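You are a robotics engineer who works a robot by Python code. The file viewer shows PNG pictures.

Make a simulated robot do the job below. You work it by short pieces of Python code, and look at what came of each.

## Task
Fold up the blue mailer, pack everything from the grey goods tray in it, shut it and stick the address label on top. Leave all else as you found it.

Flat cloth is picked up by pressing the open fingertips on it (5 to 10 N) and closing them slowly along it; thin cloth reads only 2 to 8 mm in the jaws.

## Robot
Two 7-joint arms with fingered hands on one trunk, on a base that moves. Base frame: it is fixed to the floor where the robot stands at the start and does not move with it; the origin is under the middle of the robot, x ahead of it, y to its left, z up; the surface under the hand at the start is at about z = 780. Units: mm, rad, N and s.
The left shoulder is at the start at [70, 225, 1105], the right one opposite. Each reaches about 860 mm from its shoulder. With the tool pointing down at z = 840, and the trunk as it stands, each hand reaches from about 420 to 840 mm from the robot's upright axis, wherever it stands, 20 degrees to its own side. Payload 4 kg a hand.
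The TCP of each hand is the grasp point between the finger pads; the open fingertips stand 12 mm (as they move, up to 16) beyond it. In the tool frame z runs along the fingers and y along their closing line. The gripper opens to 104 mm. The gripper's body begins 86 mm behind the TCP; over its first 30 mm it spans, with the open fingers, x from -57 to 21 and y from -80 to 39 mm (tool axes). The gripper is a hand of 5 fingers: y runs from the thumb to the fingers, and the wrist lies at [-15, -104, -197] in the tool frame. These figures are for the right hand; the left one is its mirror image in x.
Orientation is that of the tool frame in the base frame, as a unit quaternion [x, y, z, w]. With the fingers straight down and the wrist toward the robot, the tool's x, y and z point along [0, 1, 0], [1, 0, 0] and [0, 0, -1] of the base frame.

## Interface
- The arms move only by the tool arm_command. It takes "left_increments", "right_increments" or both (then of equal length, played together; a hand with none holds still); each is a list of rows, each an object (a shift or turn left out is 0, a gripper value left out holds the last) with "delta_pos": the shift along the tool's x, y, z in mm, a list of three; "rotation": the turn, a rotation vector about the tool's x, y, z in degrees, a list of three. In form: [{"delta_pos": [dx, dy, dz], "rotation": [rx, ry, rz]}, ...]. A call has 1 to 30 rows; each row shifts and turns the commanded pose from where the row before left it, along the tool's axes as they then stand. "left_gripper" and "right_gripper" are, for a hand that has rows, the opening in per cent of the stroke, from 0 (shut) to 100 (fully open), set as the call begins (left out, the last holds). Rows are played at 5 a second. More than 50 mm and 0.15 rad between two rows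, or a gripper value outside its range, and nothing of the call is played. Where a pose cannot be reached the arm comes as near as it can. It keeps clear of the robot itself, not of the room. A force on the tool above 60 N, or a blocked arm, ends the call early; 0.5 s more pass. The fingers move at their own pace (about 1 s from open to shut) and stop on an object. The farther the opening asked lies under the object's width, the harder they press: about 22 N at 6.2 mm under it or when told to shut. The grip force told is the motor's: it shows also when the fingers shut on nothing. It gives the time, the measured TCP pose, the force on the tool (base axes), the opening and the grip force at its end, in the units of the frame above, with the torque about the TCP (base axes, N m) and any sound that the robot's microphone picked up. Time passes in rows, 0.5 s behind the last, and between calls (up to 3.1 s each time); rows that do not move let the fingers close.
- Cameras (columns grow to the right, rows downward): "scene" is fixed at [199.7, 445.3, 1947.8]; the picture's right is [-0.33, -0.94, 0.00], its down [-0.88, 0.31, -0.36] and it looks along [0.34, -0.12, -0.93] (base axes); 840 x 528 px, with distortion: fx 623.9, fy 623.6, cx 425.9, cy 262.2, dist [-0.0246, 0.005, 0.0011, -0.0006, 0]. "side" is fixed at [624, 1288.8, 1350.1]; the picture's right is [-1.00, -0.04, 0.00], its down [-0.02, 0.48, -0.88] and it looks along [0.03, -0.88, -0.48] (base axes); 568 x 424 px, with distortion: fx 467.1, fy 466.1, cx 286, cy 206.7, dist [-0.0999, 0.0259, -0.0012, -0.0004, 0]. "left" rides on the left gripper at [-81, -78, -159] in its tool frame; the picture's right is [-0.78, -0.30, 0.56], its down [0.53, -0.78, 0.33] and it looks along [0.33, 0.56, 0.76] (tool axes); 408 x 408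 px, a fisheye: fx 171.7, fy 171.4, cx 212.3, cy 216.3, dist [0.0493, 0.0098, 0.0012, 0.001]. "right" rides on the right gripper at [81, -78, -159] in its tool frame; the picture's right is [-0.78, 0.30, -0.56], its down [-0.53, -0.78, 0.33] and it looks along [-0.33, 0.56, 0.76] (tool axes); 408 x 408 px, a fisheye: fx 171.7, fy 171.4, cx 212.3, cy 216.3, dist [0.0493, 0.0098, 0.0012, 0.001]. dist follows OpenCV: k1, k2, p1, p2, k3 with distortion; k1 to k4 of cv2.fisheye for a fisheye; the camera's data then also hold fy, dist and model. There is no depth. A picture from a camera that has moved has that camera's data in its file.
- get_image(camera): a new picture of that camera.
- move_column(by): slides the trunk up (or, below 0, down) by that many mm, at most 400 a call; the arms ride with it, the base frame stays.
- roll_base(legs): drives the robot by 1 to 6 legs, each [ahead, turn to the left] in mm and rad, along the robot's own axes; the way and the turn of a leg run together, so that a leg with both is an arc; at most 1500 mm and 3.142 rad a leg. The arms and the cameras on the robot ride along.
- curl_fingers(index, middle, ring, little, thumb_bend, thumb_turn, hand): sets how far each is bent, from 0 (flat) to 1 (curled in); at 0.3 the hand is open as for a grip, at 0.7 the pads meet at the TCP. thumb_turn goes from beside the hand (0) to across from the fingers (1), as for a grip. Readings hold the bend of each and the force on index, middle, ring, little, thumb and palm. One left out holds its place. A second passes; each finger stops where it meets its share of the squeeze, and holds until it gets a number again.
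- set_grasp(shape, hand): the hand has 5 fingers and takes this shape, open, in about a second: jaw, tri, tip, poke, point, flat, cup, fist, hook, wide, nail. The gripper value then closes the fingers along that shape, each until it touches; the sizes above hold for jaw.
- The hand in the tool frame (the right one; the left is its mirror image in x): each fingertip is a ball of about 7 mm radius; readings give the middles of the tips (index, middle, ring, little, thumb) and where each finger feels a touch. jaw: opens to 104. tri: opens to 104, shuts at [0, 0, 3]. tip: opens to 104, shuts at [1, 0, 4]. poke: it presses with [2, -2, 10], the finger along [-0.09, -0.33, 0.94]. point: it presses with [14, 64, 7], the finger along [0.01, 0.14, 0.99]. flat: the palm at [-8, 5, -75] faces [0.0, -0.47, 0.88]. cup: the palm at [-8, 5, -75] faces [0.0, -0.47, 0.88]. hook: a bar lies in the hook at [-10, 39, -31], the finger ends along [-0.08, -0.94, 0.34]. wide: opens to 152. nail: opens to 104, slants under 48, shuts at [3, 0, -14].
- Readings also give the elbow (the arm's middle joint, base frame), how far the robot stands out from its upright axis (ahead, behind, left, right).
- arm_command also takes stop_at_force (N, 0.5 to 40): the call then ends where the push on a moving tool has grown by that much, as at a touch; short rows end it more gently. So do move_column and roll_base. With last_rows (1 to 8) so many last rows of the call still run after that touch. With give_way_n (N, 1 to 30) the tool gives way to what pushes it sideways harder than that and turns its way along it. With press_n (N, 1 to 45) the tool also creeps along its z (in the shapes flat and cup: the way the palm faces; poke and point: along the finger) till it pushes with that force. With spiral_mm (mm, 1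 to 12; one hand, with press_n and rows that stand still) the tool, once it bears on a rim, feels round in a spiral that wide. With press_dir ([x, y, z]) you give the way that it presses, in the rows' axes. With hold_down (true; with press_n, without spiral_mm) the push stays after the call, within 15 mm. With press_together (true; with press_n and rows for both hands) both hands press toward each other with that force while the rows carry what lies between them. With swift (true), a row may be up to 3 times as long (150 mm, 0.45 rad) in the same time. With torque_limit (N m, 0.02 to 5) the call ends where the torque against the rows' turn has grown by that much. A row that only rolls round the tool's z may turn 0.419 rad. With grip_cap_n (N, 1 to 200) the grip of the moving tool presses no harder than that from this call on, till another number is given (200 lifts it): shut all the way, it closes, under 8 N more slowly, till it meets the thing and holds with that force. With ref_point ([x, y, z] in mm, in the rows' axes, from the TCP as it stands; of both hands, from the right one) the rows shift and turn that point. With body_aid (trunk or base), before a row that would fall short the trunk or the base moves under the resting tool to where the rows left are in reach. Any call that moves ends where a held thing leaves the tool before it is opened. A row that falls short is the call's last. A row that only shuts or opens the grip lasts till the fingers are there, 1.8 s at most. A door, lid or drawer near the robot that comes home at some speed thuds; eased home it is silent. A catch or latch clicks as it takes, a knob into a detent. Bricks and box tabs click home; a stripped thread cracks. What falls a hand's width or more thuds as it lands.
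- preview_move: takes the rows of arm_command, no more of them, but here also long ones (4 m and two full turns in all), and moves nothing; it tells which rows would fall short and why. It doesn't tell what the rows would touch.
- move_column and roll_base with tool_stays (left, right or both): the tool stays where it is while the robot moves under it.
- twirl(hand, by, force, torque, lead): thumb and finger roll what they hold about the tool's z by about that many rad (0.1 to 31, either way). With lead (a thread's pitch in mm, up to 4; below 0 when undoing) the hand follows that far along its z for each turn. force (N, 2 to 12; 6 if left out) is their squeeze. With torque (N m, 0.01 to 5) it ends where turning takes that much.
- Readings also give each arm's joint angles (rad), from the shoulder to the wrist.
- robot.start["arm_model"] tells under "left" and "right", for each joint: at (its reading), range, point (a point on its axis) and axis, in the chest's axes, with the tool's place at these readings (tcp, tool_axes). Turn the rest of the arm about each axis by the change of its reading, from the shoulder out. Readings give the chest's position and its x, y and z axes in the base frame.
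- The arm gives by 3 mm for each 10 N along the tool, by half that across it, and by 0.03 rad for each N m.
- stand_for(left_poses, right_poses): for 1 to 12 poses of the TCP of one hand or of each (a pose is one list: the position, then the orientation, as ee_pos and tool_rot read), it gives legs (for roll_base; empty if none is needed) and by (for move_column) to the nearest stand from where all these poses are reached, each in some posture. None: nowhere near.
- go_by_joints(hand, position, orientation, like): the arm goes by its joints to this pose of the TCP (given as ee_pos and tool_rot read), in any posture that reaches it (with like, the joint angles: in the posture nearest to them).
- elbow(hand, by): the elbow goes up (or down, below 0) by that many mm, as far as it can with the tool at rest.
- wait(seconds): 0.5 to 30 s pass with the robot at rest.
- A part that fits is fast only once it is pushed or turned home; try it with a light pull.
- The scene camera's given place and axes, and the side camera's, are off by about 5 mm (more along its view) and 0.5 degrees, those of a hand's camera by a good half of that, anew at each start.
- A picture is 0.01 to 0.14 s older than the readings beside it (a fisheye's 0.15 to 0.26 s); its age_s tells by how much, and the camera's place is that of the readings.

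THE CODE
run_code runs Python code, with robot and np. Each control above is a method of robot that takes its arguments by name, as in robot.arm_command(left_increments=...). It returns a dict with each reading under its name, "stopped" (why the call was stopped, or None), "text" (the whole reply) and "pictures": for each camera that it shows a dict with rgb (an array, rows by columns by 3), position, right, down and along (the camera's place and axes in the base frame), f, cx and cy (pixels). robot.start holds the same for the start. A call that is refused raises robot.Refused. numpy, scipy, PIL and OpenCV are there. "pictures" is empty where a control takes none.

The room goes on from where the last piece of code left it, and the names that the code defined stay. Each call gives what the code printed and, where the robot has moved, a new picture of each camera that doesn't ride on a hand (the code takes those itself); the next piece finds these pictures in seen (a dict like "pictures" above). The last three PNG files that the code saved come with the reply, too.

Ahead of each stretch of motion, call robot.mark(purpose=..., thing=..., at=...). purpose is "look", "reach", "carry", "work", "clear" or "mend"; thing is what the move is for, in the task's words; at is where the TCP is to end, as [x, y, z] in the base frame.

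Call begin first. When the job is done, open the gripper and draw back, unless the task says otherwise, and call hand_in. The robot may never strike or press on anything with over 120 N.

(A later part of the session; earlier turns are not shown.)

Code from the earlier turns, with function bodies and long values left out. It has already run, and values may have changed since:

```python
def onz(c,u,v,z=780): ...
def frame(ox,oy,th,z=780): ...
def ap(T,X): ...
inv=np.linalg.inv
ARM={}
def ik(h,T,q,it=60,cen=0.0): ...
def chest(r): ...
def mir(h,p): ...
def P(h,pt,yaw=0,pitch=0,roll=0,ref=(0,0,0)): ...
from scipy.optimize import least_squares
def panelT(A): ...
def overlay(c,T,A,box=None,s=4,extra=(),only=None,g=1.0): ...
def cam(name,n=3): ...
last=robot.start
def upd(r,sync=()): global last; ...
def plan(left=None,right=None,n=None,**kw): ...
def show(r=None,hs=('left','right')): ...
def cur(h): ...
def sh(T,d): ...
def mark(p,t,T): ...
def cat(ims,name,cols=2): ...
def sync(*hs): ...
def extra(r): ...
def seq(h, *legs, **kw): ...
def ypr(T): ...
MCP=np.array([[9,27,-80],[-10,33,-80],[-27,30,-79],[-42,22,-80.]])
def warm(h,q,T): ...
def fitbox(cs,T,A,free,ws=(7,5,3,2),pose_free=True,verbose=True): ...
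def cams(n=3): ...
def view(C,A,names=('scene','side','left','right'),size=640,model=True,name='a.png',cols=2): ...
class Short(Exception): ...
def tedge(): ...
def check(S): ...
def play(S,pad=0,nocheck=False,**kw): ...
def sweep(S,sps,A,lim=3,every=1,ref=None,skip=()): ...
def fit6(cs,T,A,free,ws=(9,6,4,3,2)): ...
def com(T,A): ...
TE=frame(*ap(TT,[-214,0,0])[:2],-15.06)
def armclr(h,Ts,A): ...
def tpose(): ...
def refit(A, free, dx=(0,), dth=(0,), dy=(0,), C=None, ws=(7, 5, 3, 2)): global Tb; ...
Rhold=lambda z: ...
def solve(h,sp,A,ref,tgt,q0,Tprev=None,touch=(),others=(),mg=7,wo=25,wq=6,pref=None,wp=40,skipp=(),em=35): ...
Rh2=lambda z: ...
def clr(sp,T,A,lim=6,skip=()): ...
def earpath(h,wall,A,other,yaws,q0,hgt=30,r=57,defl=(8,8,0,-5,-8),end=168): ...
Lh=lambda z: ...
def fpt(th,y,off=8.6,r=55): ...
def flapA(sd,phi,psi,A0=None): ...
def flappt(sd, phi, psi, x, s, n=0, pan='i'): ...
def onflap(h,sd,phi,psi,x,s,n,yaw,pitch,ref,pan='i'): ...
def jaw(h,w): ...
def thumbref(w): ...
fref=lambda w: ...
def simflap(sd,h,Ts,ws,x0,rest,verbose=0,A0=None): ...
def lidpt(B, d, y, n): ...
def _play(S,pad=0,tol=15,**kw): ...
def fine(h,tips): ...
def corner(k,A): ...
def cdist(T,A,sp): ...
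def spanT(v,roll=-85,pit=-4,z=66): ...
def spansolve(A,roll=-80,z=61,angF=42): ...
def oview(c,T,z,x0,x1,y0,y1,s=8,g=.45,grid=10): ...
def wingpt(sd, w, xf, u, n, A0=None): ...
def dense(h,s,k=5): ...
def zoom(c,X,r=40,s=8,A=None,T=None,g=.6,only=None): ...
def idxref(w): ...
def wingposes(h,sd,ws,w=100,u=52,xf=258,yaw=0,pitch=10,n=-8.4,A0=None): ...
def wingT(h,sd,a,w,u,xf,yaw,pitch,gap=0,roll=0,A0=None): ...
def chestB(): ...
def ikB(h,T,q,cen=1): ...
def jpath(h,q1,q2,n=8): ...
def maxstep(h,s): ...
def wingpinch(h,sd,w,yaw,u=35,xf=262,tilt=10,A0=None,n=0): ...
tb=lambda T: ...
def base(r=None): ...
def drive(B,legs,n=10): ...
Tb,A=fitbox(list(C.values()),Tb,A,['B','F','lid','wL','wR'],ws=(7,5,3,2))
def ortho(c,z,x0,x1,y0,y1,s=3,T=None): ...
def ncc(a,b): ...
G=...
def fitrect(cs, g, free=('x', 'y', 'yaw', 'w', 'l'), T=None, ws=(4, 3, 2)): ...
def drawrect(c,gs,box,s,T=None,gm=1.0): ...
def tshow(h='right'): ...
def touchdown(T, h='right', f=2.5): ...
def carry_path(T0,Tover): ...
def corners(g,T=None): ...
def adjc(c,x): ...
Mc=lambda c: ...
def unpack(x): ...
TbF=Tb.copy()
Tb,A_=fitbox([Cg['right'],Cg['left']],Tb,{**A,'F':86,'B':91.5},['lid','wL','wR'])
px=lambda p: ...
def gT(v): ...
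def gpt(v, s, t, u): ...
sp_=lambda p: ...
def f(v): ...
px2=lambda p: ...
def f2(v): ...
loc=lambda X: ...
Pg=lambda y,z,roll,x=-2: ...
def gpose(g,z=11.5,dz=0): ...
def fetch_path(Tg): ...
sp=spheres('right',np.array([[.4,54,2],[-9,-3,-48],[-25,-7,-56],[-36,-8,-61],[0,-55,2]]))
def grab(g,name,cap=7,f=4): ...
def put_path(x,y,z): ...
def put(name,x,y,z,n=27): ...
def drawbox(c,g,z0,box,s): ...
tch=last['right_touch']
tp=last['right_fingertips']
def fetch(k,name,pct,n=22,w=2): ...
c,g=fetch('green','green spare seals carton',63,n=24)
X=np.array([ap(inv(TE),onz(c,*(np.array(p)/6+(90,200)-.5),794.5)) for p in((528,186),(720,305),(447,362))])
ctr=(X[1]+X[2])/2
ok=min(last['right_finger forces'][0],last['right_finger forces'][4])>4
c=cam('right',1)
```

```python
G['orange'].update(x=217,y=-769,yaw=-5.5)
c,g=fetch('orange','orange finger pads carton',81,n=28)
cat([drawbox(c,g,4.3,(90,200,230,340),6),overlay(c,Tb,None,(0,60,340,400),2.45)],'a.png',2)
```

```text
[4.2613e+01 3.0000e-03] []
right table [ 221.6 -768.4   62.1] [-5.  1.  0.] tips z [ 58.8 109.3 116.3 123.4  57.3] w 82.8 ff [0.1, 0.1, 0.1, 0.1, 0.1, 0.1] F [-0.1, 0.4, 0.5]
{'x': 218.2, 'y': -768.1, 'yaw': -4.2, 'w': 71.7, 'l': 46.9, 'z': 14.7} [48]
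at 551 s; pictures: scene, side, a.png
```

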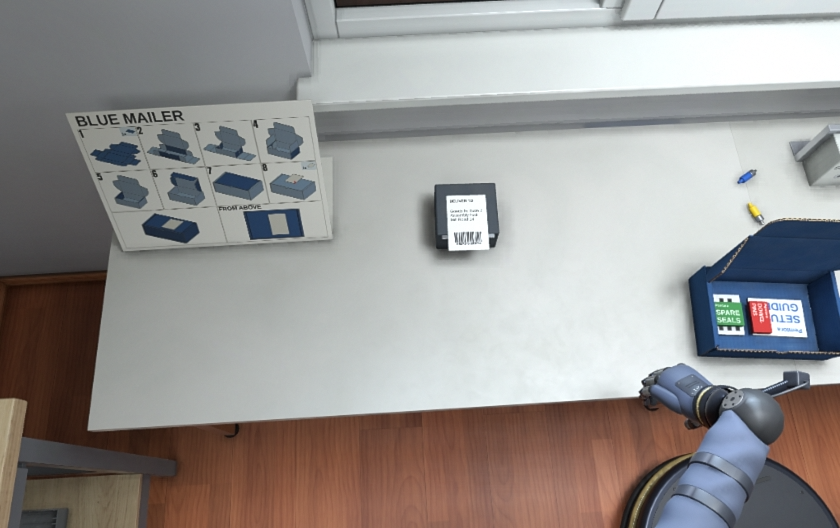

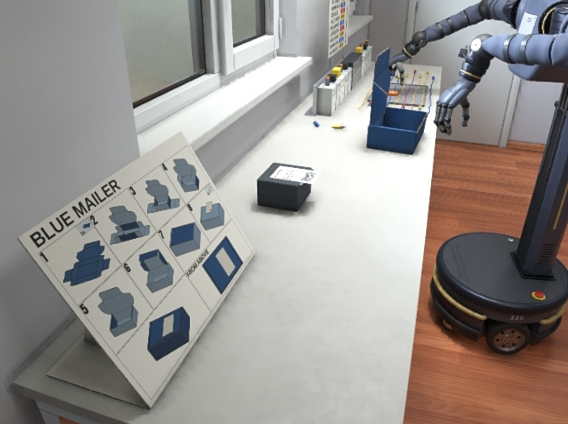

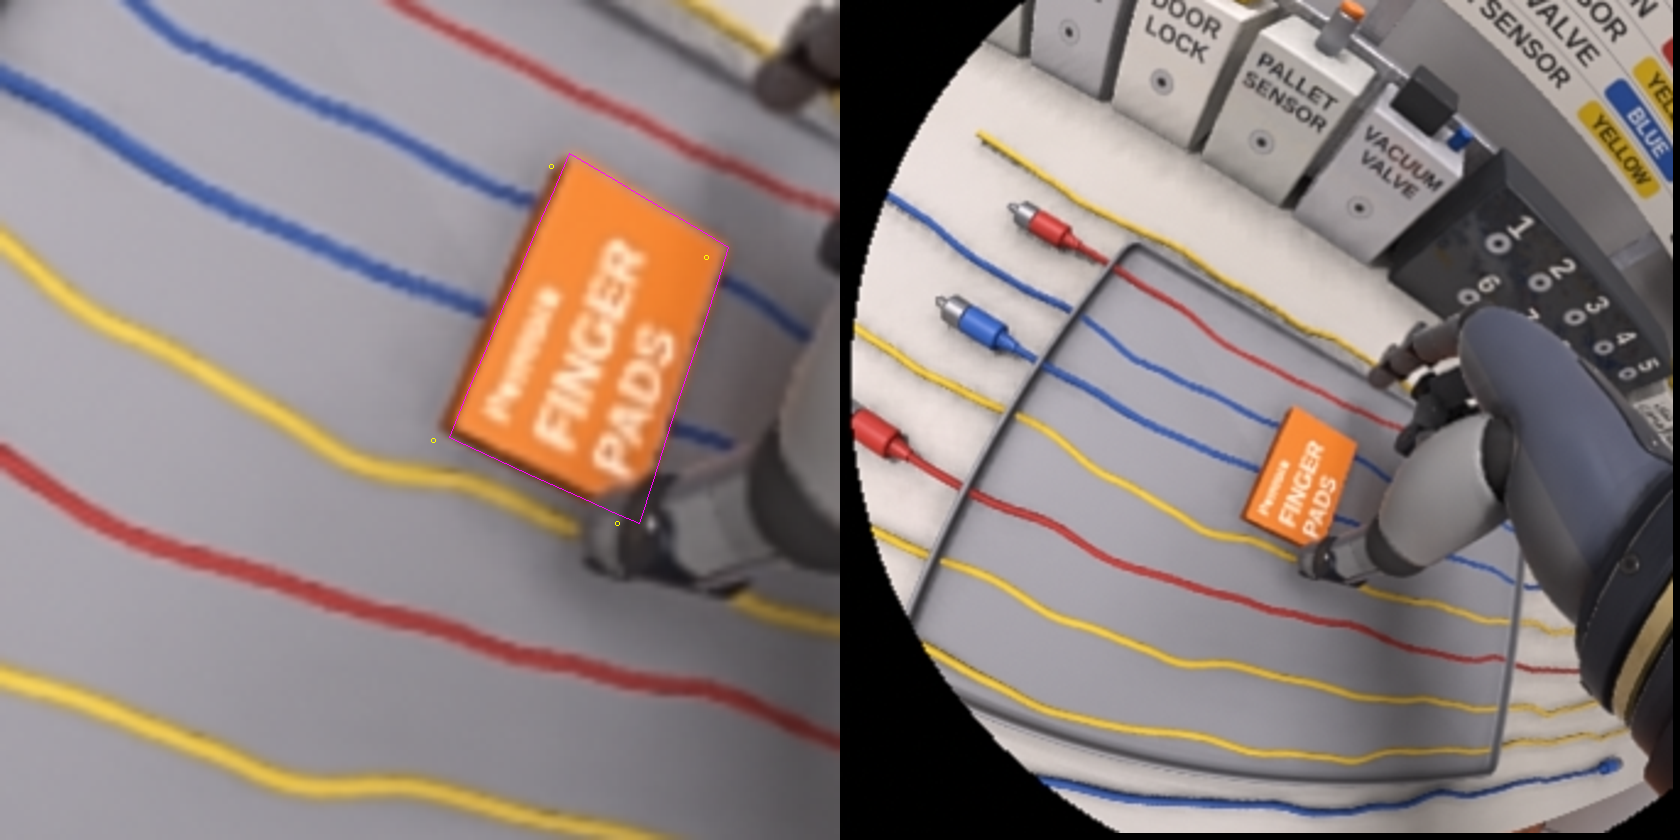

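```python
G['orange'].update(x=218.3,y=-768.2,yaw=-4.5)
grab(G['orange'],'orange finger pads carton',cap=7)
ok=min(last['right_finger forces'][0],last['right_finger forces'][4])>4
Ctray=cam('right',1)
if ok:
    put('orange finger pads carton',0,-53,17,n=22)
c=cam('right',1);cat([overlay(c,Tb,None,(20,100,320,400),2.8),overlay(Ctray,Tb,None,(20,100,320,400),2.8)],'a.png',2)
```

```text
| left_mean force: [-0.02, 0.01, 0.46]
  | right_mean force: [-0.01, -0.34, 1.99]
  | right_touch: [-, -, -, -, [2.4, -55.9, 9.4]]
right table [ 222.7 -767.8   16.2] [-4.  1.  0.] tips z [12.8 63.5 70.5 77.6 11.5] w 82.7 ff [0.0, 0.0, 0.0, 0.0, 3.6, 0.0] F [0.7, -0.1, 3.5]
  | left_mean force: [-0.14, -0.14, 0.23]
  | right_mean force: [-1.11, 0.47, 4.28]
  | right_touch: [[-0.4, 31.0, 4.9], -, -, -, [1.2, -44.0, 6.3]]
right table [ 221.5 -767.2   15.3] [-4.  1.  0.] tips z [12.2 73.1 79.1 86.  12.5] w 64.0 ff [6.2, 0.0, 0.0, 0.0, 10.8, 0.1] F [-0.5, -0.6, 5.2]
[-0.3, 35.9, 3.6] [-0.1, -45.7, 2.2]
  | right_touch: [[0.0, 32.0, 3.4], -, -, -, [-1.1, -37.6, 3.3]]
right table [ 221.9 -768.5   37.8] [-4.  1.  0.] tips z [ 34.5  95.6 101.3 107.6  33.4] w 65.2 ff [6.2, 0.0, 0.0, 0.1, 6.2, 0.0] F [0.3, -0.8, 0.4]
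[4.6864e+01 3.0000e-03] [] 114
  | right_touch: [[-0.4, 33.2, 5.5], -, -, -, [-1.1, -37.2, 2.6]]
right t 561.5 tcp [  4.  -53.7  25. ] F [ 0.4 -0.2 -0.2] w 65.0 ff [6.1, 0.0, 0.1, 0.0, 6.1, 0.0] err [6.383 0.012]
   idx [ 42.1 -54.1  22. ] mid [ -0.9 -62.3  82.8] thumb [-39.3 -54.8  20.9] q [ 0.92  0.29 -1.49  1.78  0.27 -1.69  1.69]
  | right_touch: [[-0.1, 31.9, 4.0], -, -, -, [-1.5, -38.3, 3.1]]
STOPPED: stopped in row 3 (right hand): the force on the tool changed by as much as was asked; the commanded pose now lies on the row's line, as far along as the tool got
right t 562.6 tcp [  1.3 -53.4  23.3] F [-0.1 -0.1  1.2] w 65.1 ff [6.5, 0.1, 0.0, 0.0, 6.4, 0.0] err [0. 0.]
   idx [ 39.4 -53.9  20.3] mid [ -3.6 -62.   81.1] thumb [-42.  -54.6  19.2] q [ 0.91  0.29 -1.49  1.78  0.26 -1.69  1.69]
at 563 s; pictures: scene, side, a.png
```

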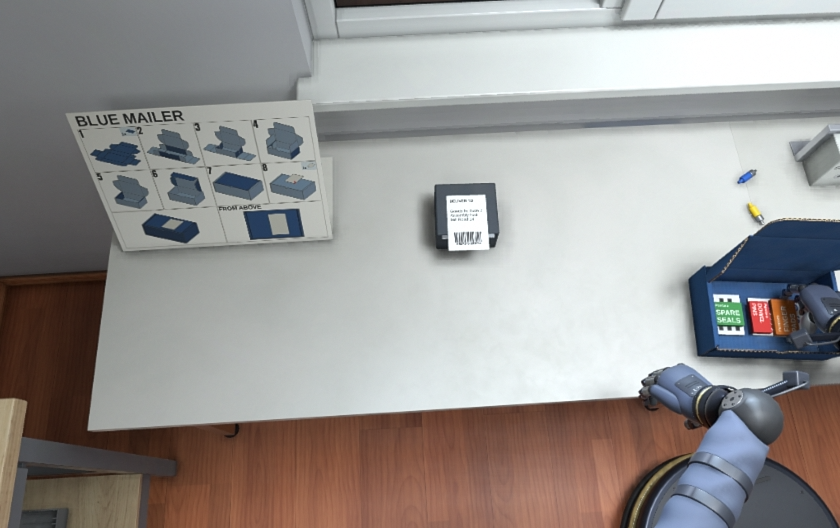

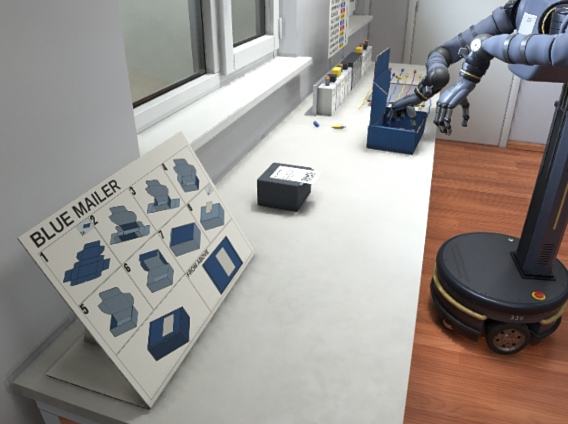

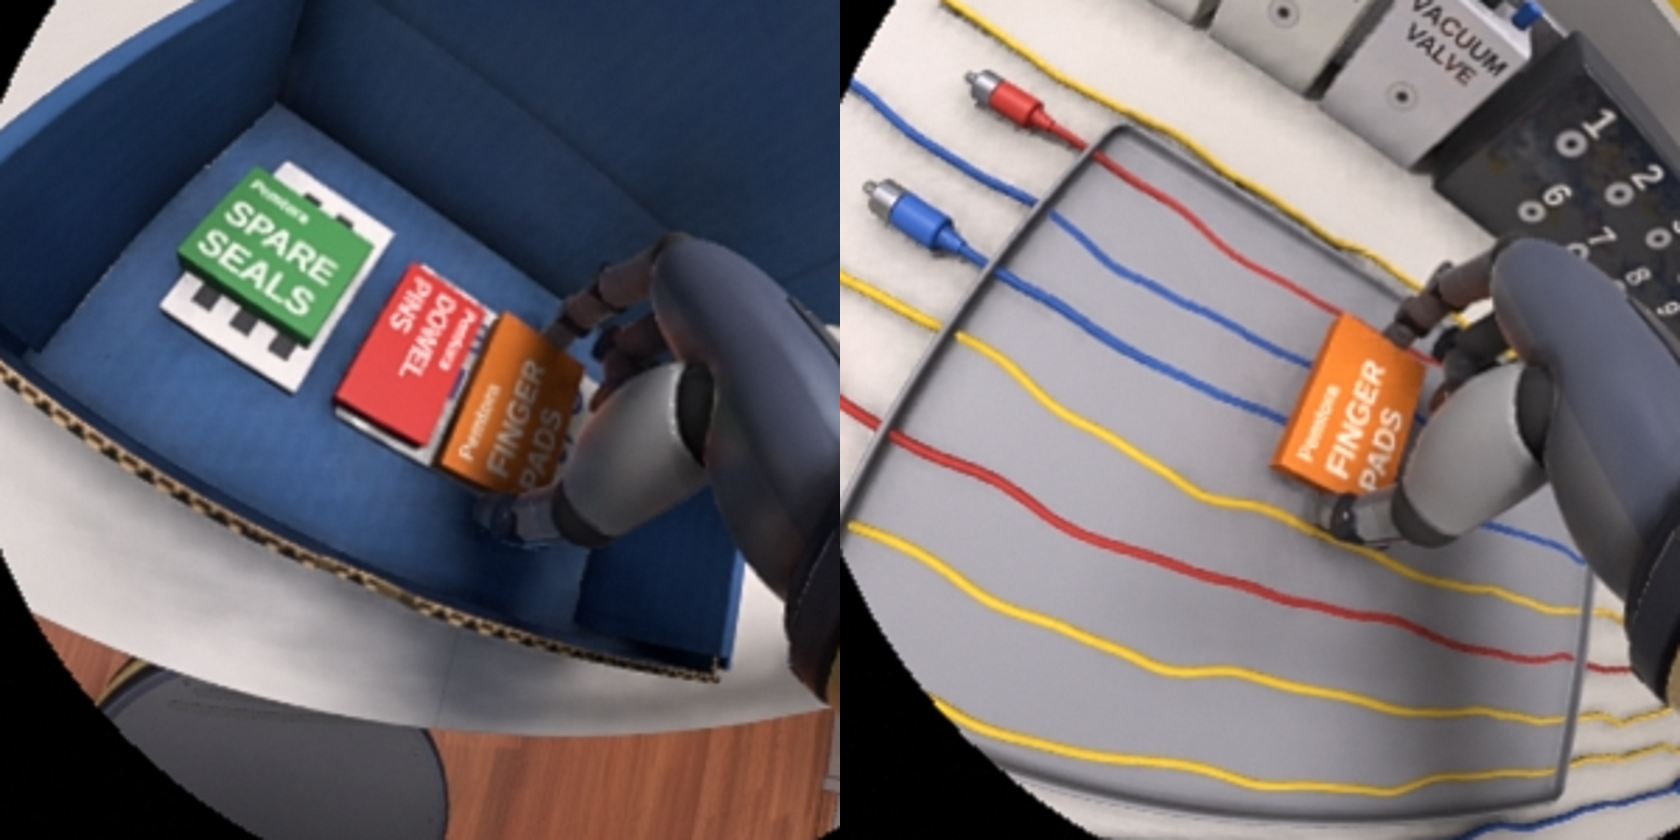

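```python
print(MCP)
def Aat(lam,**k): return {**A,'B':91,'lid':lam-1,**k}     # lam: lid angle forward of upright
def lidT(A_): return panelT(A_)['lid']
def flatR(sg,phi,psi):
    p,s=np.radians([phi,psi]);z0=np.array([-np.sin(p),-sg*np.cos(p),0]);n=np.array([0,0,1.])
    z=np.cos(s)*z0+np.sin(s)*n;y=-np.cos(s)*n+np.sin(s)*z0;return np.c_[np.cross(y,z),y,z]
def lpinch(A_,xf=268,y=74,phi=25,psi=12,h='left'):
    sg=1 if h=='left' else -1;T=np.eye(4);T[:3,:3]=flatR(sg,phi,psi);T[:3,3]=np.array([xf,sg*y,1.4+1.4])-T[:3,:3]@mir(h,(0,-1,3.5));return lidT(A_)@T
for phi,psi in((25,0),(25,12),(25,22),(12,12),(12,22),(35,15)):
    print('phi,psi',phi,psi)
    for lam,tk in((0,0),(0,70),(0,115),(50,58),(66,110)):
        A_=Aat(lam,wL=178,tuck=tk,wR=95 if lam else 0);T=lpinch(A_,phi=phi,psi=psi)
        c=clr(jaw('left',5),T,A_,12);print('  ',lam,tk,{k:v for k,v in c.items() if not(k[-3:] in('lid','/wL') and k[:3] in('idx','mid','rin','th3','lit') and v>-1.5)},ap(T,[15,-104,-197]).round())
```

```text
[[  9.  27. -80.]
 [-10.  33. -80.]
 [-27.  30. -79.]
 [-42.  22. -80.]]
phi,psi 25 0
   0 0 {'th2/lid': 8.2, 'th2/wL': 7.6} [-28. 262. 263.]
   0 70 {'th2/lid': 8.2, 'th2/wL': 7.6} [-28. 262. 263.]
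   0 115 {'th2/lid': 8.2, 'th1/tuck': 6.5, 'th2/tuck': -1.9, 'th3/tuck': 6.8, 'th2/wL': 7.6} [-28. 262. 263.]
   50 58 {'th2/lid': 8.2, 'th2/wL': 7.6} [-132.  262.  117.]
   66 110 {'th2/lid': 8.2, 'th1/tuck': 6.6, 'th2/tuck': 0.2, 'th3/tuck': 9.2, 'th2/wL': 7.6} [-135.  262.   58.]
phi,psi 25 12
   0 0 {'th1/lid': 8.9, 'th2/lid': 2.7, 'th1/wL': 8.9, 'th2/wL': 2.6} [ 16. 277. 270.]
   0 70 {'th1/lid': 8.9, 'th2/lid': 2.7, 'th2/tuck': 11.2, 'th1/wL': 8.9, 'th2/wL': 2.6} [ 16. 277. 270.]
   0 115 {'th1/lid': 8.9, 'th2/lid': 2.7, 'th1/tuck': 9.8, 'th2/tuck': 1.6, 'th3/tuck': 7.8, 'th1/wL': 8.9, 'th2/wL': 2.6} [ 16. 277. 270.]
   50 58 {'th1/lid': 8.9, 'th2/lid': 2.7, 'th1/wL': 8.9, 'th2/wL': 2.6} [-109.  277.  156.]
   66 110 {'th1/lid': 8.9, 'th2/lid': 2.7, 'th1/tuck': 10.1, 'th2/tuck': 3.0, 'th3/tuck': 9.7, 'th1/wL': 8.9, 'th2/wL': 2.6} [-123.  277.  101.]
phi,psi 25 22
   0 0 {'th1/lid': 5.9, 'th2/lid': -4.2, 'th1/tuck': 12.0, 'th2/tuck': 8.6, 'th1/wL': 5.9, 'th2/wL': -4.2} [ 54. 284. 273.]
   0 70 {'th1/lid': 5.9, 'th2/lid': -4.2, 'th1/tuck': 12.0, 'th2/tuck': 8.6, 'th1/wL': 5.9, 'th2/wL': -4.2} [ 54. 284. 273.]
   0 115 {'th1/lid': 5.9, 'th2/lid': -4.2, 'th1/tuck': 11.5, 'th2/tuck': 4.5, 'th3/tuck': 9.0, 'th1/wL': 5.9, 'th2/wL': -4.2} [ 54. 284. 273.]
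   50 58 {'th1/lid': 5.9, 'th2/lid': -4.2, 'th1/tuck': 12.0, 'th2/tuck': 8.6, 'th1/wL': 5.9, 'th2/wL': -4.2} [-87. 284. 187.]
   66 110 {'th1/lid': 5.9, 'th2/lid': -4.2, 'th1/tuck': 11.6, 'th2/tuck': 5.4, 'th3/tuck': 10.6, 'th1/wL': 5.9, 'th2/wL': -4.2} [-110.  284.  138.]
phi,psi 12 12
   0 0 {'th2/lid': 2.9, 'th2/wL': 2.7} [ 16. 290. 222.]
   0 70 {'th2/lid': 2.9, 'th2/wL': 2.7} [ 16. 290. 222.]
   0 115 {'th2/lid': 2.9, 'th2/tuck': 9.8, 'th2/wL': 2.7} [ 16. 290. 222.]
   50 58 {'th2/lid': 2.9, 'th2/wL': 2.7} [-73. 290. 125.]
   66 110 {'th2/lid': 2.9, 'th2/tuck': 11.8, 'th2/wL': 2.7} [-80. 290.  82.]
phi,psi 12 22
   0 0 {'th1/lid': 10.8, 'th2/lid': -3.3, 'th1/wL': 10.8, 'th2/wL': -3.4} [ 54. 297. 224.]
   0 70 {'th1/lid': 10.8, 'th2/lid': -3.3, 'th1/wL': 10.8, 'th2/wL': -3.4} [ 54. 297. 224.]
   0 115 {'th1/lid': 10.8, 'th2/lid': -3.3, 'th1/wL': 10.8, 'th2/wL': -3.4} [ 54. 297. 224.]
   50 58 {'th1/lid': 10.8, 'th2/lid': -3.3, 'th1/wL': 10.8, 'th2/wL': -3.4} [-49. 297. 155.]
   66 110 {'th1/lid': 10.8, 'th2/lid': -3.3, 'th1/wL': 10.8, 'th2/wL': -3.4} [-65. 297. 118.]
phi,psi 35 15
   0 0 {'th1/lid': 2.8, 'th2/lid': 0.2, 'th1/tuck': 6.6, 'th2/tuck': 4.7, 'th1/wL': 4.2, 'th2/wL': 0.2} [ 27. 263. 306.]
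   0 70 {'th1/lid': 2.8, 'th2/lid': 0.2, 'th1/tuck': 4.6, 'th2/tuck': 2.7, 'th1/wL': 4.2, 'th2/wL': 0.2} [ 27. 263. 306.]
   0 115 {'th1/lid': 2.8, 'th2/lid': 0.2, 'th1/tuck': 4.8, 'th2/tuck': -4.7, 'th3/tuck': 4.7, 'th1/wL': 4.2, 'th2/wL': 0.2} [ 27. 263. 306.]
   50 58 {'th1/lid': 2.8, 'th2/lid': 0.2, 'th1/tuck': 5.0, 'th2/tuck': 3.6, 'th1/wL': 4.2, 'th2/wL': 0.2} [-129.  263.  187.]
   66 110 {'th1/lid': 2.8, 'th2/lid': 0.2, 'th1/tuck': 4.6, 'th2/tuck': -3.6, 'th3/tuck': 6.3, 'th1/wL': 4.2, 'th2/wL': 0.2} [-151.  263.  126.]
at 563 s; pictures: none, as the robot has not moved
```

```python
PH,PS=20,9
def ikbest(h,T,ch,seeds=None,n=14):
    rng=np.random.default_rng(0);lo,hi=ARM[h]['rng'].T;out=[]
    S=seeds or [np.array([.9,.5,-1.1,1.5,a,b,c]) for a,b,c in((.5,-1.3,1.2),(-1,.9,2),(1.2,-.6,0),(-1,-1,1),(1,1,-1),(0,1,0),(0,-1,-1),(2,1,-2),(-2,1,1))]
    for q in S:
        q,e,p=ik(h,inv(ch)@Tb@T,q,120,1)
        if e<1: out.append((round(float(np.minimum(q-lo,hi-q).min()),2),q.round(2)))
    out.sort(key=lambda a:-a[0]);return out
def tuckpt(A_,u,y,n): return ap(panelT(A_)['tuck'],[305+u,y,1.4+n])
A0_=Aat(1,wL=56,wR=-2,tuck=0)
KP={'left':{'flat0':lpinch(Aat(1),phi=PH,psi=PS),'flat35':lpinch(Aat(35),phi=PH,psi=PS),'flat66':lpinch(Aat(66),phi=PH,psi=PS),'label':tb(P('left',(282,385,77),0,60))},
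    'right':{'a0':wingpinch('right','R',0,0,tilt=14,A0=A0_),'a50':wingpinch('right','R',52,50,tilt=14,A0=A0_),'a110':wingpinch('right','R',115,68,tilt=20,A0=A0_),
             't0':P('right',(74,-30,243),0,0),'t90':P('right',(62,-30,229),0,90),'guide0':P('right',(20,-125,185),10,40,12),'guide50':P('right',(-40,-125,115),10,45,12),'push':P('right',(-80,45,110),0,60),'press':P('right',(-60,0,92),0,25)}}
B0=base()
for st in((-400,-95,-5),(-430,-110,-4)):
    B=frame(*st,0);ch=TE@B@inv(B0)@inv(TE)@chest(last);print(st)
    for h in KP:
        for k,T in KP[h].items():
            o=ikbest(h,T,ch);u=[];[u.append(a) for a in o if not any(np.abs(a[1]-b[1]).max()<.8 for b in u)];print('  ',h,k,u[:3])
```

```text
(-400, -95, -5)
   left flat0 [(1.02, array([ 0.77,  0.61, -0.81,  1.43,  1.85, -0.67,  0.4 ])), (0.52, array([ 1.52,  0.71, -2.04,  1.43,  0.52,  0.39,  2.33])), (0.35, array([ 1.62,  0.66, -2.22,  1.43, -2.34, -0.45, -1.  ]))]
   left flat35 [(0.88, array([ 0.99,  0.87, -1.52,  1.64,  0.73,  0.42,  1.27])), (0.88, array([ 0.63,  0.79, -1.01,  1.64, -0.15,  0.34,  1.96])), (0.8, array([ 0.27,  0.4 , -0.3 ,  1.64,  1.83, -0.71, -0.4 ]))]
   left flat66 [(1.04, array([ 0.4 ,  0.67, -0.88,  1.47,  0.04,  0.75,  1.14])), (0.47, array([ 0.12,  0.07,  0.04,  1.47,  1.97, -1.15, -1.28]))]
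   left label [(1.04, array([ 0.18,  0.73, -0.13,  1.07,  0.39,  0.42,  0.38])), (1.04, array([ 0.46,  1.03, -0.98,  1.07,  1.37,  0.72, -0.06])), (0.93, array([ 0.19,  0.53,  0.23,  1.07, -0.46,  0.43,  0.92]))]
   right a0 [(0.74, array([ 1.08,  0.79, -1.05,  1.77,  0.87, -1.2 ,  1.  ]))]
   right a50 [(0.51, array([ 1.75,  0.57, -1.95,  1.86, -2.17,  1.49, -0.77])), (0.36, array([ 1.53,  0.61, -1.67,  1.86,  0.83, -1.65,  2.25])), (0.16, array([ 0.54, -0.19, -0.2 ,  1.86, -0.58, -1.85,  0.91]))]
   right a110 [(0.42, array([ 1.82,  0.35, -2.04,  1.78, -2.02,  1.58, -0.33])), (0.21, array([ 1.57,  0.42, -1.75,  1.78,  0.91, -1.8 ,  2.67])), (0.11, array([ 0.53, -0.28, -0.32,  1.78, -0.79, -1.9 ,  1.29]))]
   right t0 [(0.6, array([ 1.57,  0.43, -1.51,  1.63,  0.96, -1.41,  1.26])), (0.0, array([ 0.79, -0.29, -0.21,  1.63,  2.86,  1.83, -2.94]))]
   right t90 [(0.76, array([ 0.58,  0.37, -1.2 ,  1.59, -1.62, -1.25,  1.92])), (0.72, array([ 0.47,  0.32, -1.05,  1.59,  1.4 ,  1.13, -1.2 ]))]
   right guide0 [(0.32, array([ 0.58,  0.9 , -0.99,  2.19, -0.25, -0.93,  1.49])), (0.32, array([ 0.06,  0.21, -0.19,  2.19,  0.08, -0.85,  0.37])), (0.04, array([ 1.09,  0.99, -1.6 ,  2.19,  2.82,  1.03, -1.27]))]
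   right guide50 [(0.33, array([ 0.24,  0.88, -0.99,  2.18, -0.78, -0.9 ,  1.74])), (0.33, array([ 0.27,  0.89, -1.03,  2.18,  2.36,  0.91, -1.38])), (0.33, array([-0.3 ,  0.08, -0.12,  2.18,  0.1 , -0.44,  0.16]))]
   right push [(0.61, array([ 0.18,  0.21, -1.22,  1.82, -1.42, -1.26,  1.49])), (0.56, array([ 0.08,  0.16, -1.11,  1.82,  1.64,  1.14, -1.67]))]
   right press [(0.44, array([ 0.36,  0.28, -1.05,  2.07, -0.51, -1.49,  1.07])), (0.34, array([ 0.13,  0.12, -0.82,  2.07,  2.52,  1.33, -2.32]))]
(-430, -110, -4)
   left flat0 [(0.92, array([ 0.81,  0.52, -0.73,  1.25,  1.86, -0.79,  0.29])), (0.5, array([ 1.52,  0.63, -2.06,  1.25,  0.46,  0.5 ,  2.44])), (0.31, array([ 1.62,  0.58, -2.26,  1.25, -2.41, -0.56, -0.87]))]
   left flat35 [(1.01, array([ 0.76,  0.77, -1.11,  1.5 , -0.06,  0.43,  1.93])), (0.75, array([ 0.36,  0.35, -0.26,  1.5 ,  1.83, -0.81, -0.44]))]
   left flat66 [(1.12, array([ 0.69,  0.72, -1.27,  1.34,  0.41,  0.87,  0.96])), (0.86, array([ 0.31,  0.46, -0.51,  1.34, -0.49,  0.88,  1.52])), (0.47, array([ 0.22,  0.07,  0.06,  1.34,  1.96, -1.2 , -1.29]))]
   left label [(0.81, array([ 0.37,  0.54,  0.16,  0.85, -0.46,  0.51,  0.88])), (0.81, array([ 0.41,  0.78, -0.43,  0.85,  0.55,  0.53,  0.36]))]
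   right a0 [(0.85, array([ 1.46,  0.79, -1.56,  1.66,  1.02, -0.96,  1.16])), (0.65, array([ 0.89,  0.58, -0.71,  1.66,  0.71, -1.36,  0.8 ]))]
   right a50 [(0.54, array([ 1.74,  0.51, -1.94,  1.74, -2.15,  1.47, -0.81])), (0.41, array([ 1.57,  0.55, -1.71,  1.74,  0.86, -1.6 ,  2.23])), (0.18, array([ 0.61, -0.17, -0.23,  1.74, -0.54, -1.83,  0.99]))]
   right a110 [(0.44, array([ 1.79,  0.31, -2.03,  1.66, -2.02,  1.57, -0.4 ])), (0.24, array([ 1.57,  0.37, -1.73,  1.65,  0.91, -1.77,  2.62])), (0.12, array([ 0.61, -0.26, -0.33,  1.65, -0.74, -1.89,  1.37]))]
   right t0 [(0.6, array([ 1.54,  0.37, -1.47,  1.49,  0.94, -1.4 ,  1.19])), (0.0, array([ 0.85, -0.3 , -0.19,  1.49,  2.86,  1.76, -2.9 ]))]
   right t90 [(0.71, array([ 0.63,  0.31, -1.21,  1.48, -1.6 , -1.25,  1.96])), (0.67, array([ 0.53,  0.27, -1.05,  1.48,  1.41,  1.13, -1.17]))]
   right guide0 [(0.41, array([ 0.63,  0.83, -1.  ,  2.11, -0.23, -0.94,  1.46])), (0.41, array([ 0.14,  0.2 , -0.23,  2.11,  0.03, -0.85,  0.42])), (0.0, array([ 1.14,  0.92, -1.61,  2.11,  2.86,  1.03, -1.27]))]
   right guide50 [(0.4, array([ 0.31,  0.82, -1.  ,  2.11, -0.73, -0.9 ,  1.7 ])), (0.4, array([ 0.34,  0.83, -1.04,  2.11,  2.41,  0.92, -1.41])), (0.4, array([-0.21,  0.07, -0.16,  2.11, -0.01, -0.46,  0.26]))]
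   right push [(0.56, array([ 0.25,  0.16, -1.2 ,  1.74, -1.38, -1.26,  1.5 ])), (0.52, array([ 0.15,  0.12, -1.1 ,  1.74,  1.68,  1.15, -1.66]))]
   right press [(0.54, array([ 0.27,  0.14, -0.88,  1.97, -0.56, -1.37,  0.91])), (0.33, array([ 0.19,  0.06, -0.79,  1.97,  2.53,  1.31, -2.33]))]
at 563 s; pictures: none, as the robot has not moved
```

```python
B0=base();tgt=np.array([-412,-100,-5.])
def bp(B): return np.r_[B[:2,3],np.degrees(np.arctan2(B[1,0],B[0,0]))]
mk=lambda v:[[-55,-0.4],[0,v[0]],[v[1],0],[0,v[2]]]
o=least_squares(lambda v:bp(drive(B0,mk(v))[-1])-tgt,[-1.2,-180,1.3]);legs=[[round(float(a),1),round(float(b),3)] for a,b in mk(o.x)];print(legs)
Bs=drive(B0,legs);Mend=inv(Tb)@TE@Bs[-1]@inv(B0)@inv(TE)@Tb
Rtrav=inv(Mend)@P('right',(-55,-235,205),0,3);print(Rtrav[:3,3].round(),ypr(Rtrav))
m=[]
for B in Bs:
    M=inv(Tb)@TE@B@inv(B0)@inv(TE)@Tb
    c={**clr(jaw('left',40),M@cur('left'),A,100),**clr(jaw('right',104),M@Rtrav,A,100)};m.append(round(min(c.values())) if c else 100)
print(m)
W=[P('right',(-4,-53,90),0,1),P('right',(-20,-100,135),3,1),P('right',(-15,-190,175),8,2),Rtrav]
s=seq('right',(None,2),(W,14));print([c for c in (clr(sp,inv(Tb)@T,A,8) for T in s[2:]) if c],check({'right':s}))
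```

```text
[[-55.0, -0.4], [0.0, -1.266], [-180.6, 0.0], [0.0, 1.418]]
[  73. -280.  205.] [14.  3.  0.]
[100, 100, 100, 91, 78, 67, 59, 55, 53, 52, 54, 65, 46, 37, 39, 83, 100, 100, 100, 100, 100, 100, 100, 100, 100, 100, 100, 100, 100, 100, 100, 83, 50, 58, 61, 43, 41, 91, 100, 79]
[] (True, 'every row is in reach')
at 563 s; pictures: scene, side
```

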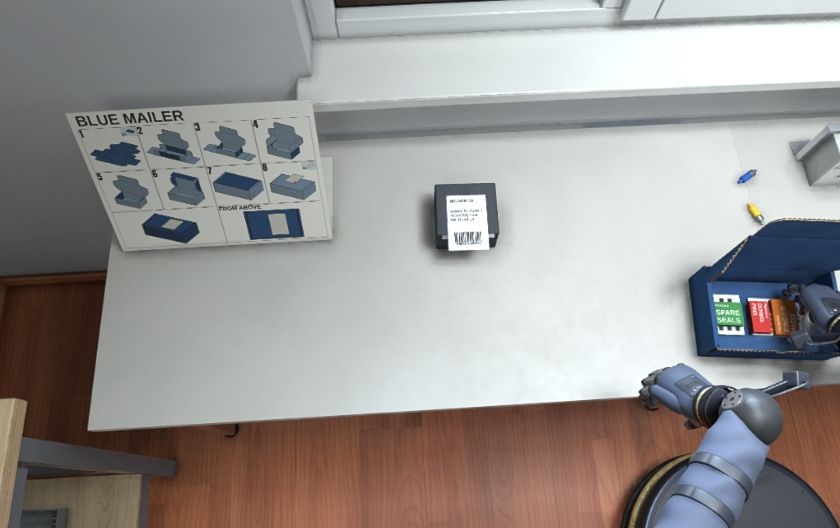

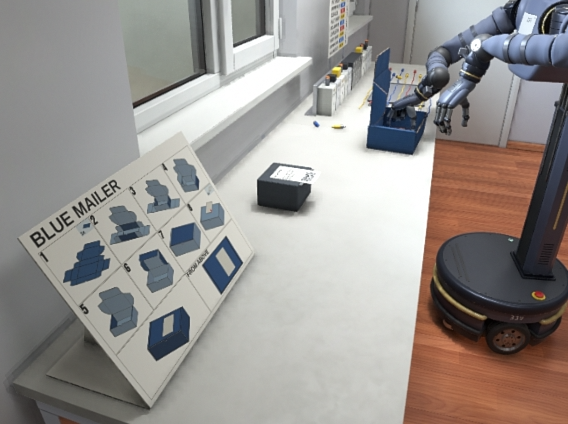

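```python
mark('clear','orange carton in the blue mailer',Rtrav)
r=play({'right':s},right_gripper=80,grip_cap_n=200)
r=upd(robot.set_grasp(shape='jaw',hand='right'))
mark('reach','blue mailer: lid',P('right',(-55,-235,205),0,3))
r=upd(robot.roll_base(legs=legs));extra(r);sync('left','right');print(r['stopped'],bp(base()).round(1));show()
C=cams(4)
TbF,A=fitbox([C['scene'],C['side']],TbF,A,['B','F','lid','wL','wR','tuck'])
Tb,A_=fitbox([C['right'],C['left']],TbF,A,['lid','wL','wR']);print((inv(TbF)@Tb)[:2,3],tpose())
view(C,A,size=700)
```

```text
None [-420.7  -97.5   -4.4]
left t 577.8 tcp [-206.8  329.9  150.1] F [ 0.3  0.1 -0.3] w 38.6 ff [0.0, 0.0, 0.0, 0.1, 0.1, 0.1] err [1.64  0.002]
   idx [-181.6  330.3  137.5] mid [-186.3  346.9  137.4] thumb [-233.7  322.1  156. ] q [ 1.49  1.48 -1.7   2.38  1.11 -1.3   1.18]
right t 577.8 tcp [ -54.3 -224.8  204.8] F [-0.1  0.2  0.4] w 96.0 ff [0.0, 0.0, 0.0, 0.0, 0.0, 0.1] err [1.12  0.002]
   idx [   4.4 -217.7  204. ] mid [   4.7 -234.7  204. ] thumb [-112.5 -225.4  200.3] q [ 1.04  1.13 -1.05  2.26  0.8  -1.4   1.09]
fit [ 291.3 -266.9  -21.1] {'B': 92.1, 'lid': -1.7, 'wL': 56.5, 'F': 77.1, 'eFL': 90.0, 'eFR': 85.9, 'eBL': 90.0, 'eBR': 93.1, 'oR': 90.0, 'sR': 90.0, 'iR': 91.0, 'oL': 90.0, 'sL': 90.0, 'iL': 91.0, 'wR': -0.9, 'tuck': 2.5} [277, 310] 0.26
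fit [ 292.8 -269.   -20.7] {'B': 92.1, 'lid': -1.2, 'wL': 55.9, 'F': 77.1, 'eFL': 90.0, 'eFR': 85.9, 'eBL': 90.0, 'eBR': 93.1, 'oR': 90.0, 'sR': 90.0, 'iR': 91.0, 'oL': 90.0, 'sL': 90.0, 'iL': 91.0, 'wR': -4.7, 'tuck': 2.5} [265, 119] 0.23
[ 2.24467403 -1.44998572] (array([ 136.1, -160. ]), -5.6)
at 586 s; pictures: scene, side, a.png
```

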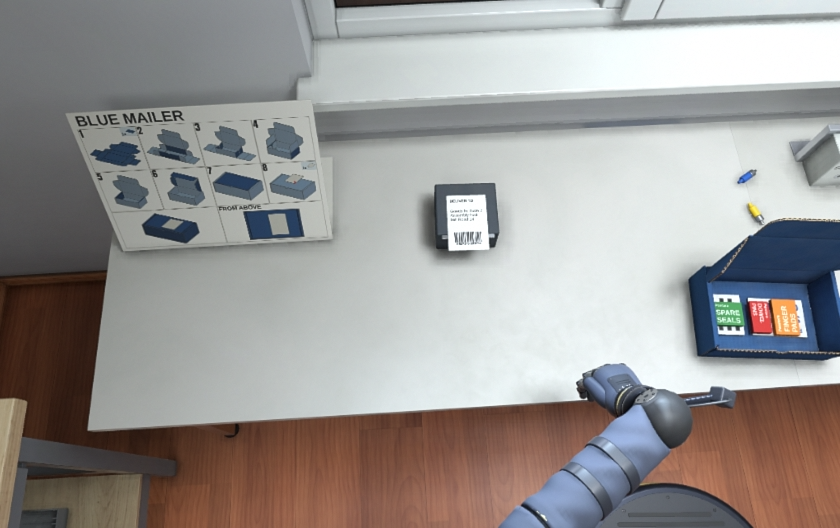

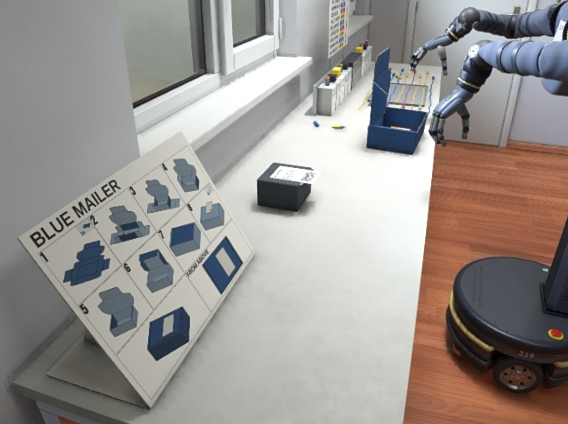

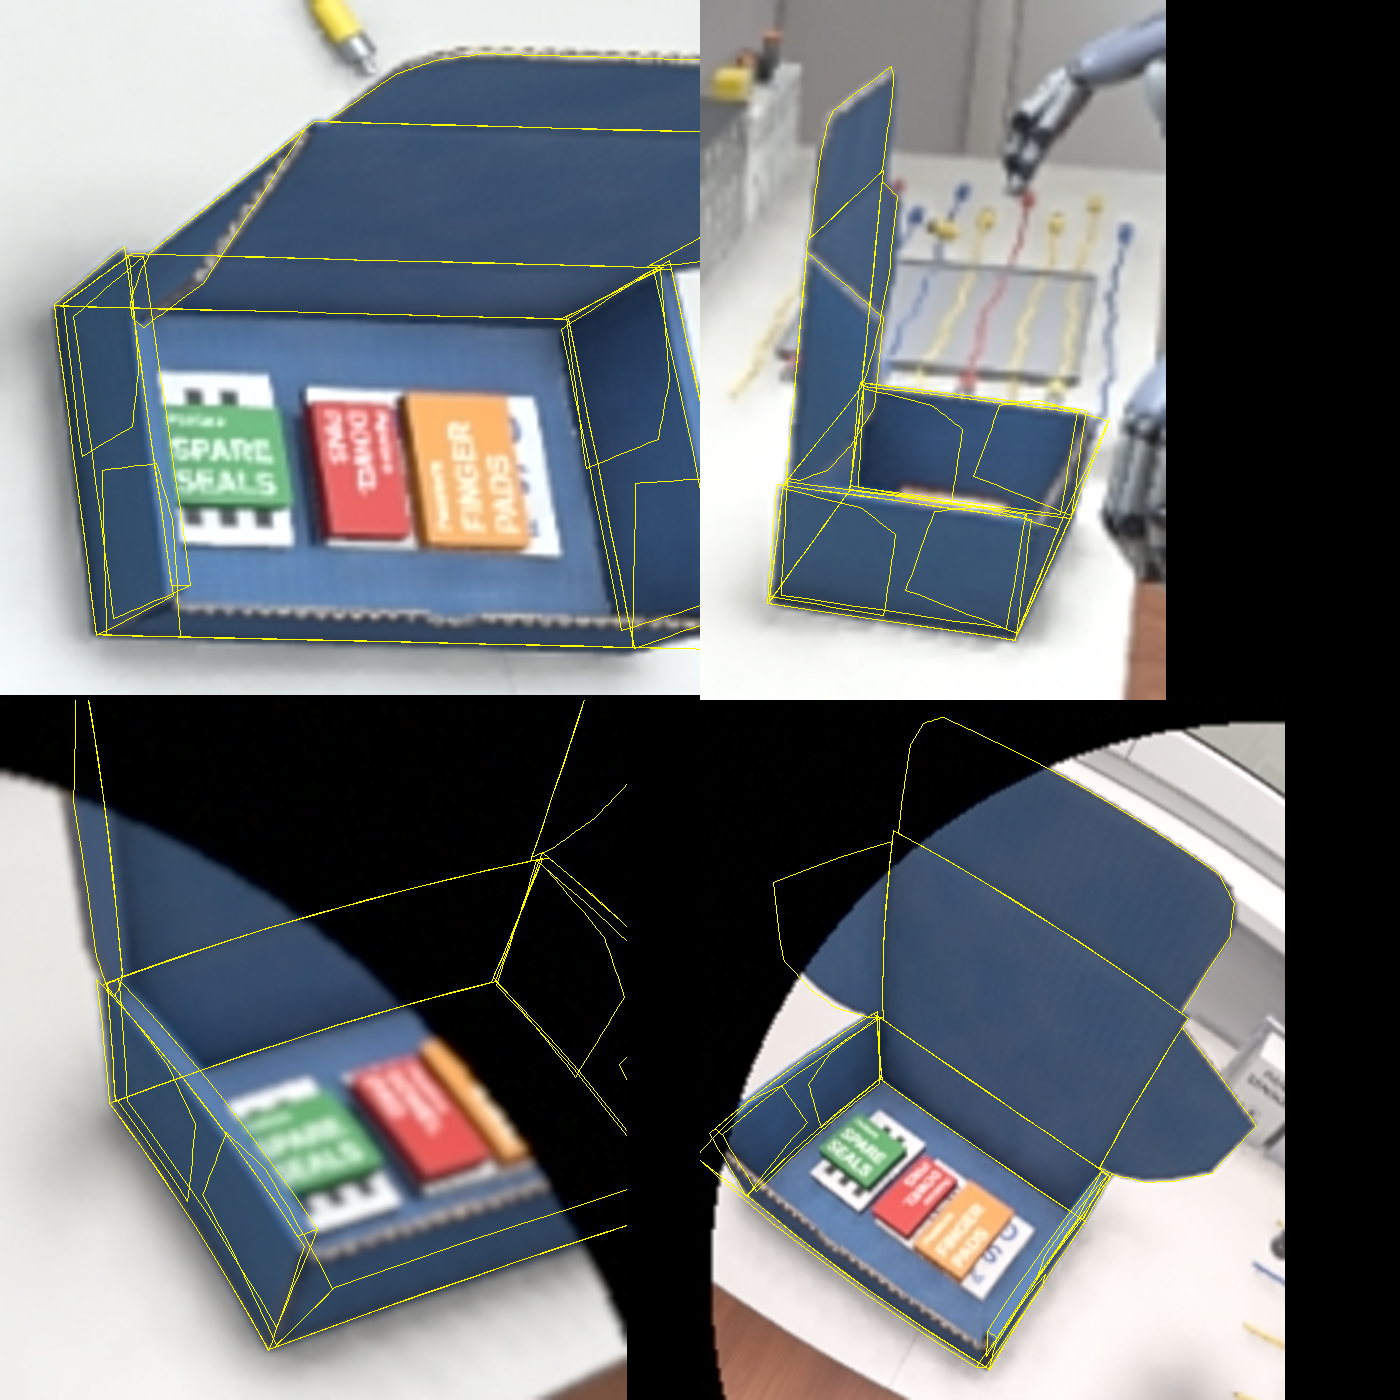

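```python
A={**A,'F':88,'B':91,'lid':-0.5,'tuck':0.5}
TbF,A1=fitbox([C['scene'],C['side']],TbF,A,['lid','wL','wR'],ws=(4,3,2))
Tb,A2=fitbox([C['right'],C['left']],TbF,A,['lid','wL','wR'],ws=(4,3,2));print((inv(TbF)@Tb)[:2,3],tpose())
A={**A,'lid':(A1['lid']+A2['lid'])/2,'wL':56,'wR':-2}
LAM=A['B']+A['lid']-90;print(LAM)
WL_=42
def thumbon(h,sd,A_,w,u,xf,wj,gap=0,phi=PH,psi=PS):
    sg=1 if h=='left' else -1;Rm=lidT(A_)[:3,:3]@flatR(sg,phi,psi);T=np.eye(4);T[:3,:3]=Rm
    T[:3,3]=wingpt(sd,w,xf,u,-8.4-gap,A_)-Rm@mir(h,thumbref(wj));return T
for w,u,g in((56,44,12),(56,44,0),(75,43,0),(95,42,0),(120,41,0),(140,40,0)):
    T=thumbon('left','L',A,w,u,262,WL_,g);print(w,T[:3,3].round(),clr(jaw('left',WL_),T,{**A,'wL':w},12))
Tf=lpinch(A,xf=262,y=73,phi=PH,psi=PS);print(Tf[:3,3].round(),clr(jaw('left',5),Tf,{**A,'wL':178},5))
Lpre=thumbon('left','L',A,56,44,262,WL_,12)
def along(T,d): return sh(T,T[:3,2]*d)
Ra=wingpinch('right','R',-2,0,tilt=14,A0=A)
S=plan(left=[sh(along(Lpre,-70),(-15,0,0)),Lpre],right=[sh(Ra,(-45,-52,55)),sh(Ra,(-3,-10,45)),Ra],n=18)
print(check(S),maxstep('left',S['left']),maxstep('right',S['right']))
sweep(S,{'left':jaw('left',WL_),'right':jaw('right',50)},A,lim=9)
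q=np.array(last['left_joint angles'])
for T in S['left'][::3]:q=warm('left',q,inv(Tb)@T);print(q.round(2))
```

```text
fit [ 291.1 -266.9  -21.1] {'B': 91.0, 'lid': 0.4, 'wL': 56.4, 'F': 88.0, 'eFL': 90.0, 'eFR': 85.9, 'eBL': 90.0, 'eBR': 93.1, 'oR': 90.0, 'sR': 90.0, 'iR': 91.0, 'oL': 90.0, 'sL': 90.0, 'iL': 91.0, 'wR': -0.7, 'tuck': 0.5} [278, 326] 0.28
fit [ 292.7 -268.7  -21.1] {'B': 91.0, 'lid': 0.6, 'wL': 56.5, 'F': 88.0, 'eFL': 90.0, 'eFR': 85.9, 'eBL': 90.0, 'eBR': 93.1, 'oR': 90.0, 'sR': 90.0, 'iR': 91.0, 'oL': 90.0, 'sL': 90.0, 'iL': 91.0, 'wR': -5.6, 'tuck': 0.5} [270, 130] 0.23
[ 2.13688568 -1.14268066] (array([ 135.9, -159.7]), -6.0)
1.5
56 [ 78. 151. 185.] {}
56 [ 71. 141. 185.] {'th3/wL': 0.0}
75 [ 64. 129. 185.] {'idx3/lid': 10.7, 'idx3/wL': 10.7, 'th3/wL': 0.0}
95 [ 61. 114. 184.] {'idx3/lid': 5.6, 'mid3/lid': 5.5, 'ring3/lid': 9.7, 'idx3/wL': 7.0, 'mid3/wL': 5.6, 'ring3/wL': 9.7, 'th3/wL': 0.0}
120 [ 64.  96. 185.] {'idx3/lid': 8.5, 'mid3/lid': 8.4, 'ring3/lid': 10.9, 'th3/wL': 0.0}
140 [ 71.  84. 185.] {'th3/wL': -0.0}
[ 73.  76. 187.] {'idx3/lid': 0.2, 'mid3/lid': 0.1, 'ring3/lid': 2.6, 'th2/lid': 4.5, 'th3/lid': 3.0, 'idx3/wL': 1.6, 'mid3/wL': 1.4, 'ring3/wL': 3.6, 'th2/wL': 4.0, 'th3/wL': 1.8}
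(True, 'every row is in reach') [31.501  0.127] [20.112  0.042]
[ 1.5   1.48 -1.68  2.32  1.16 -1.26  1.13]
[ 1.53  1.42 -1.65  2.11  1.36 -1.11  0.95]
[ 1.51  1.28 -1.62  1.77  1.73 -0.9   0.65]
[ 1.34  1.09 -1.5   1.43  2.26 -0.76  0.22]
[ 1.12  0.89 -1.3   1.21  2.62 -0.77 -0.12]
[ 1.09  0.81 -1.3   1.21  2.63 -0.68 -0.13]
at 589 s; pictures: scene, side
```

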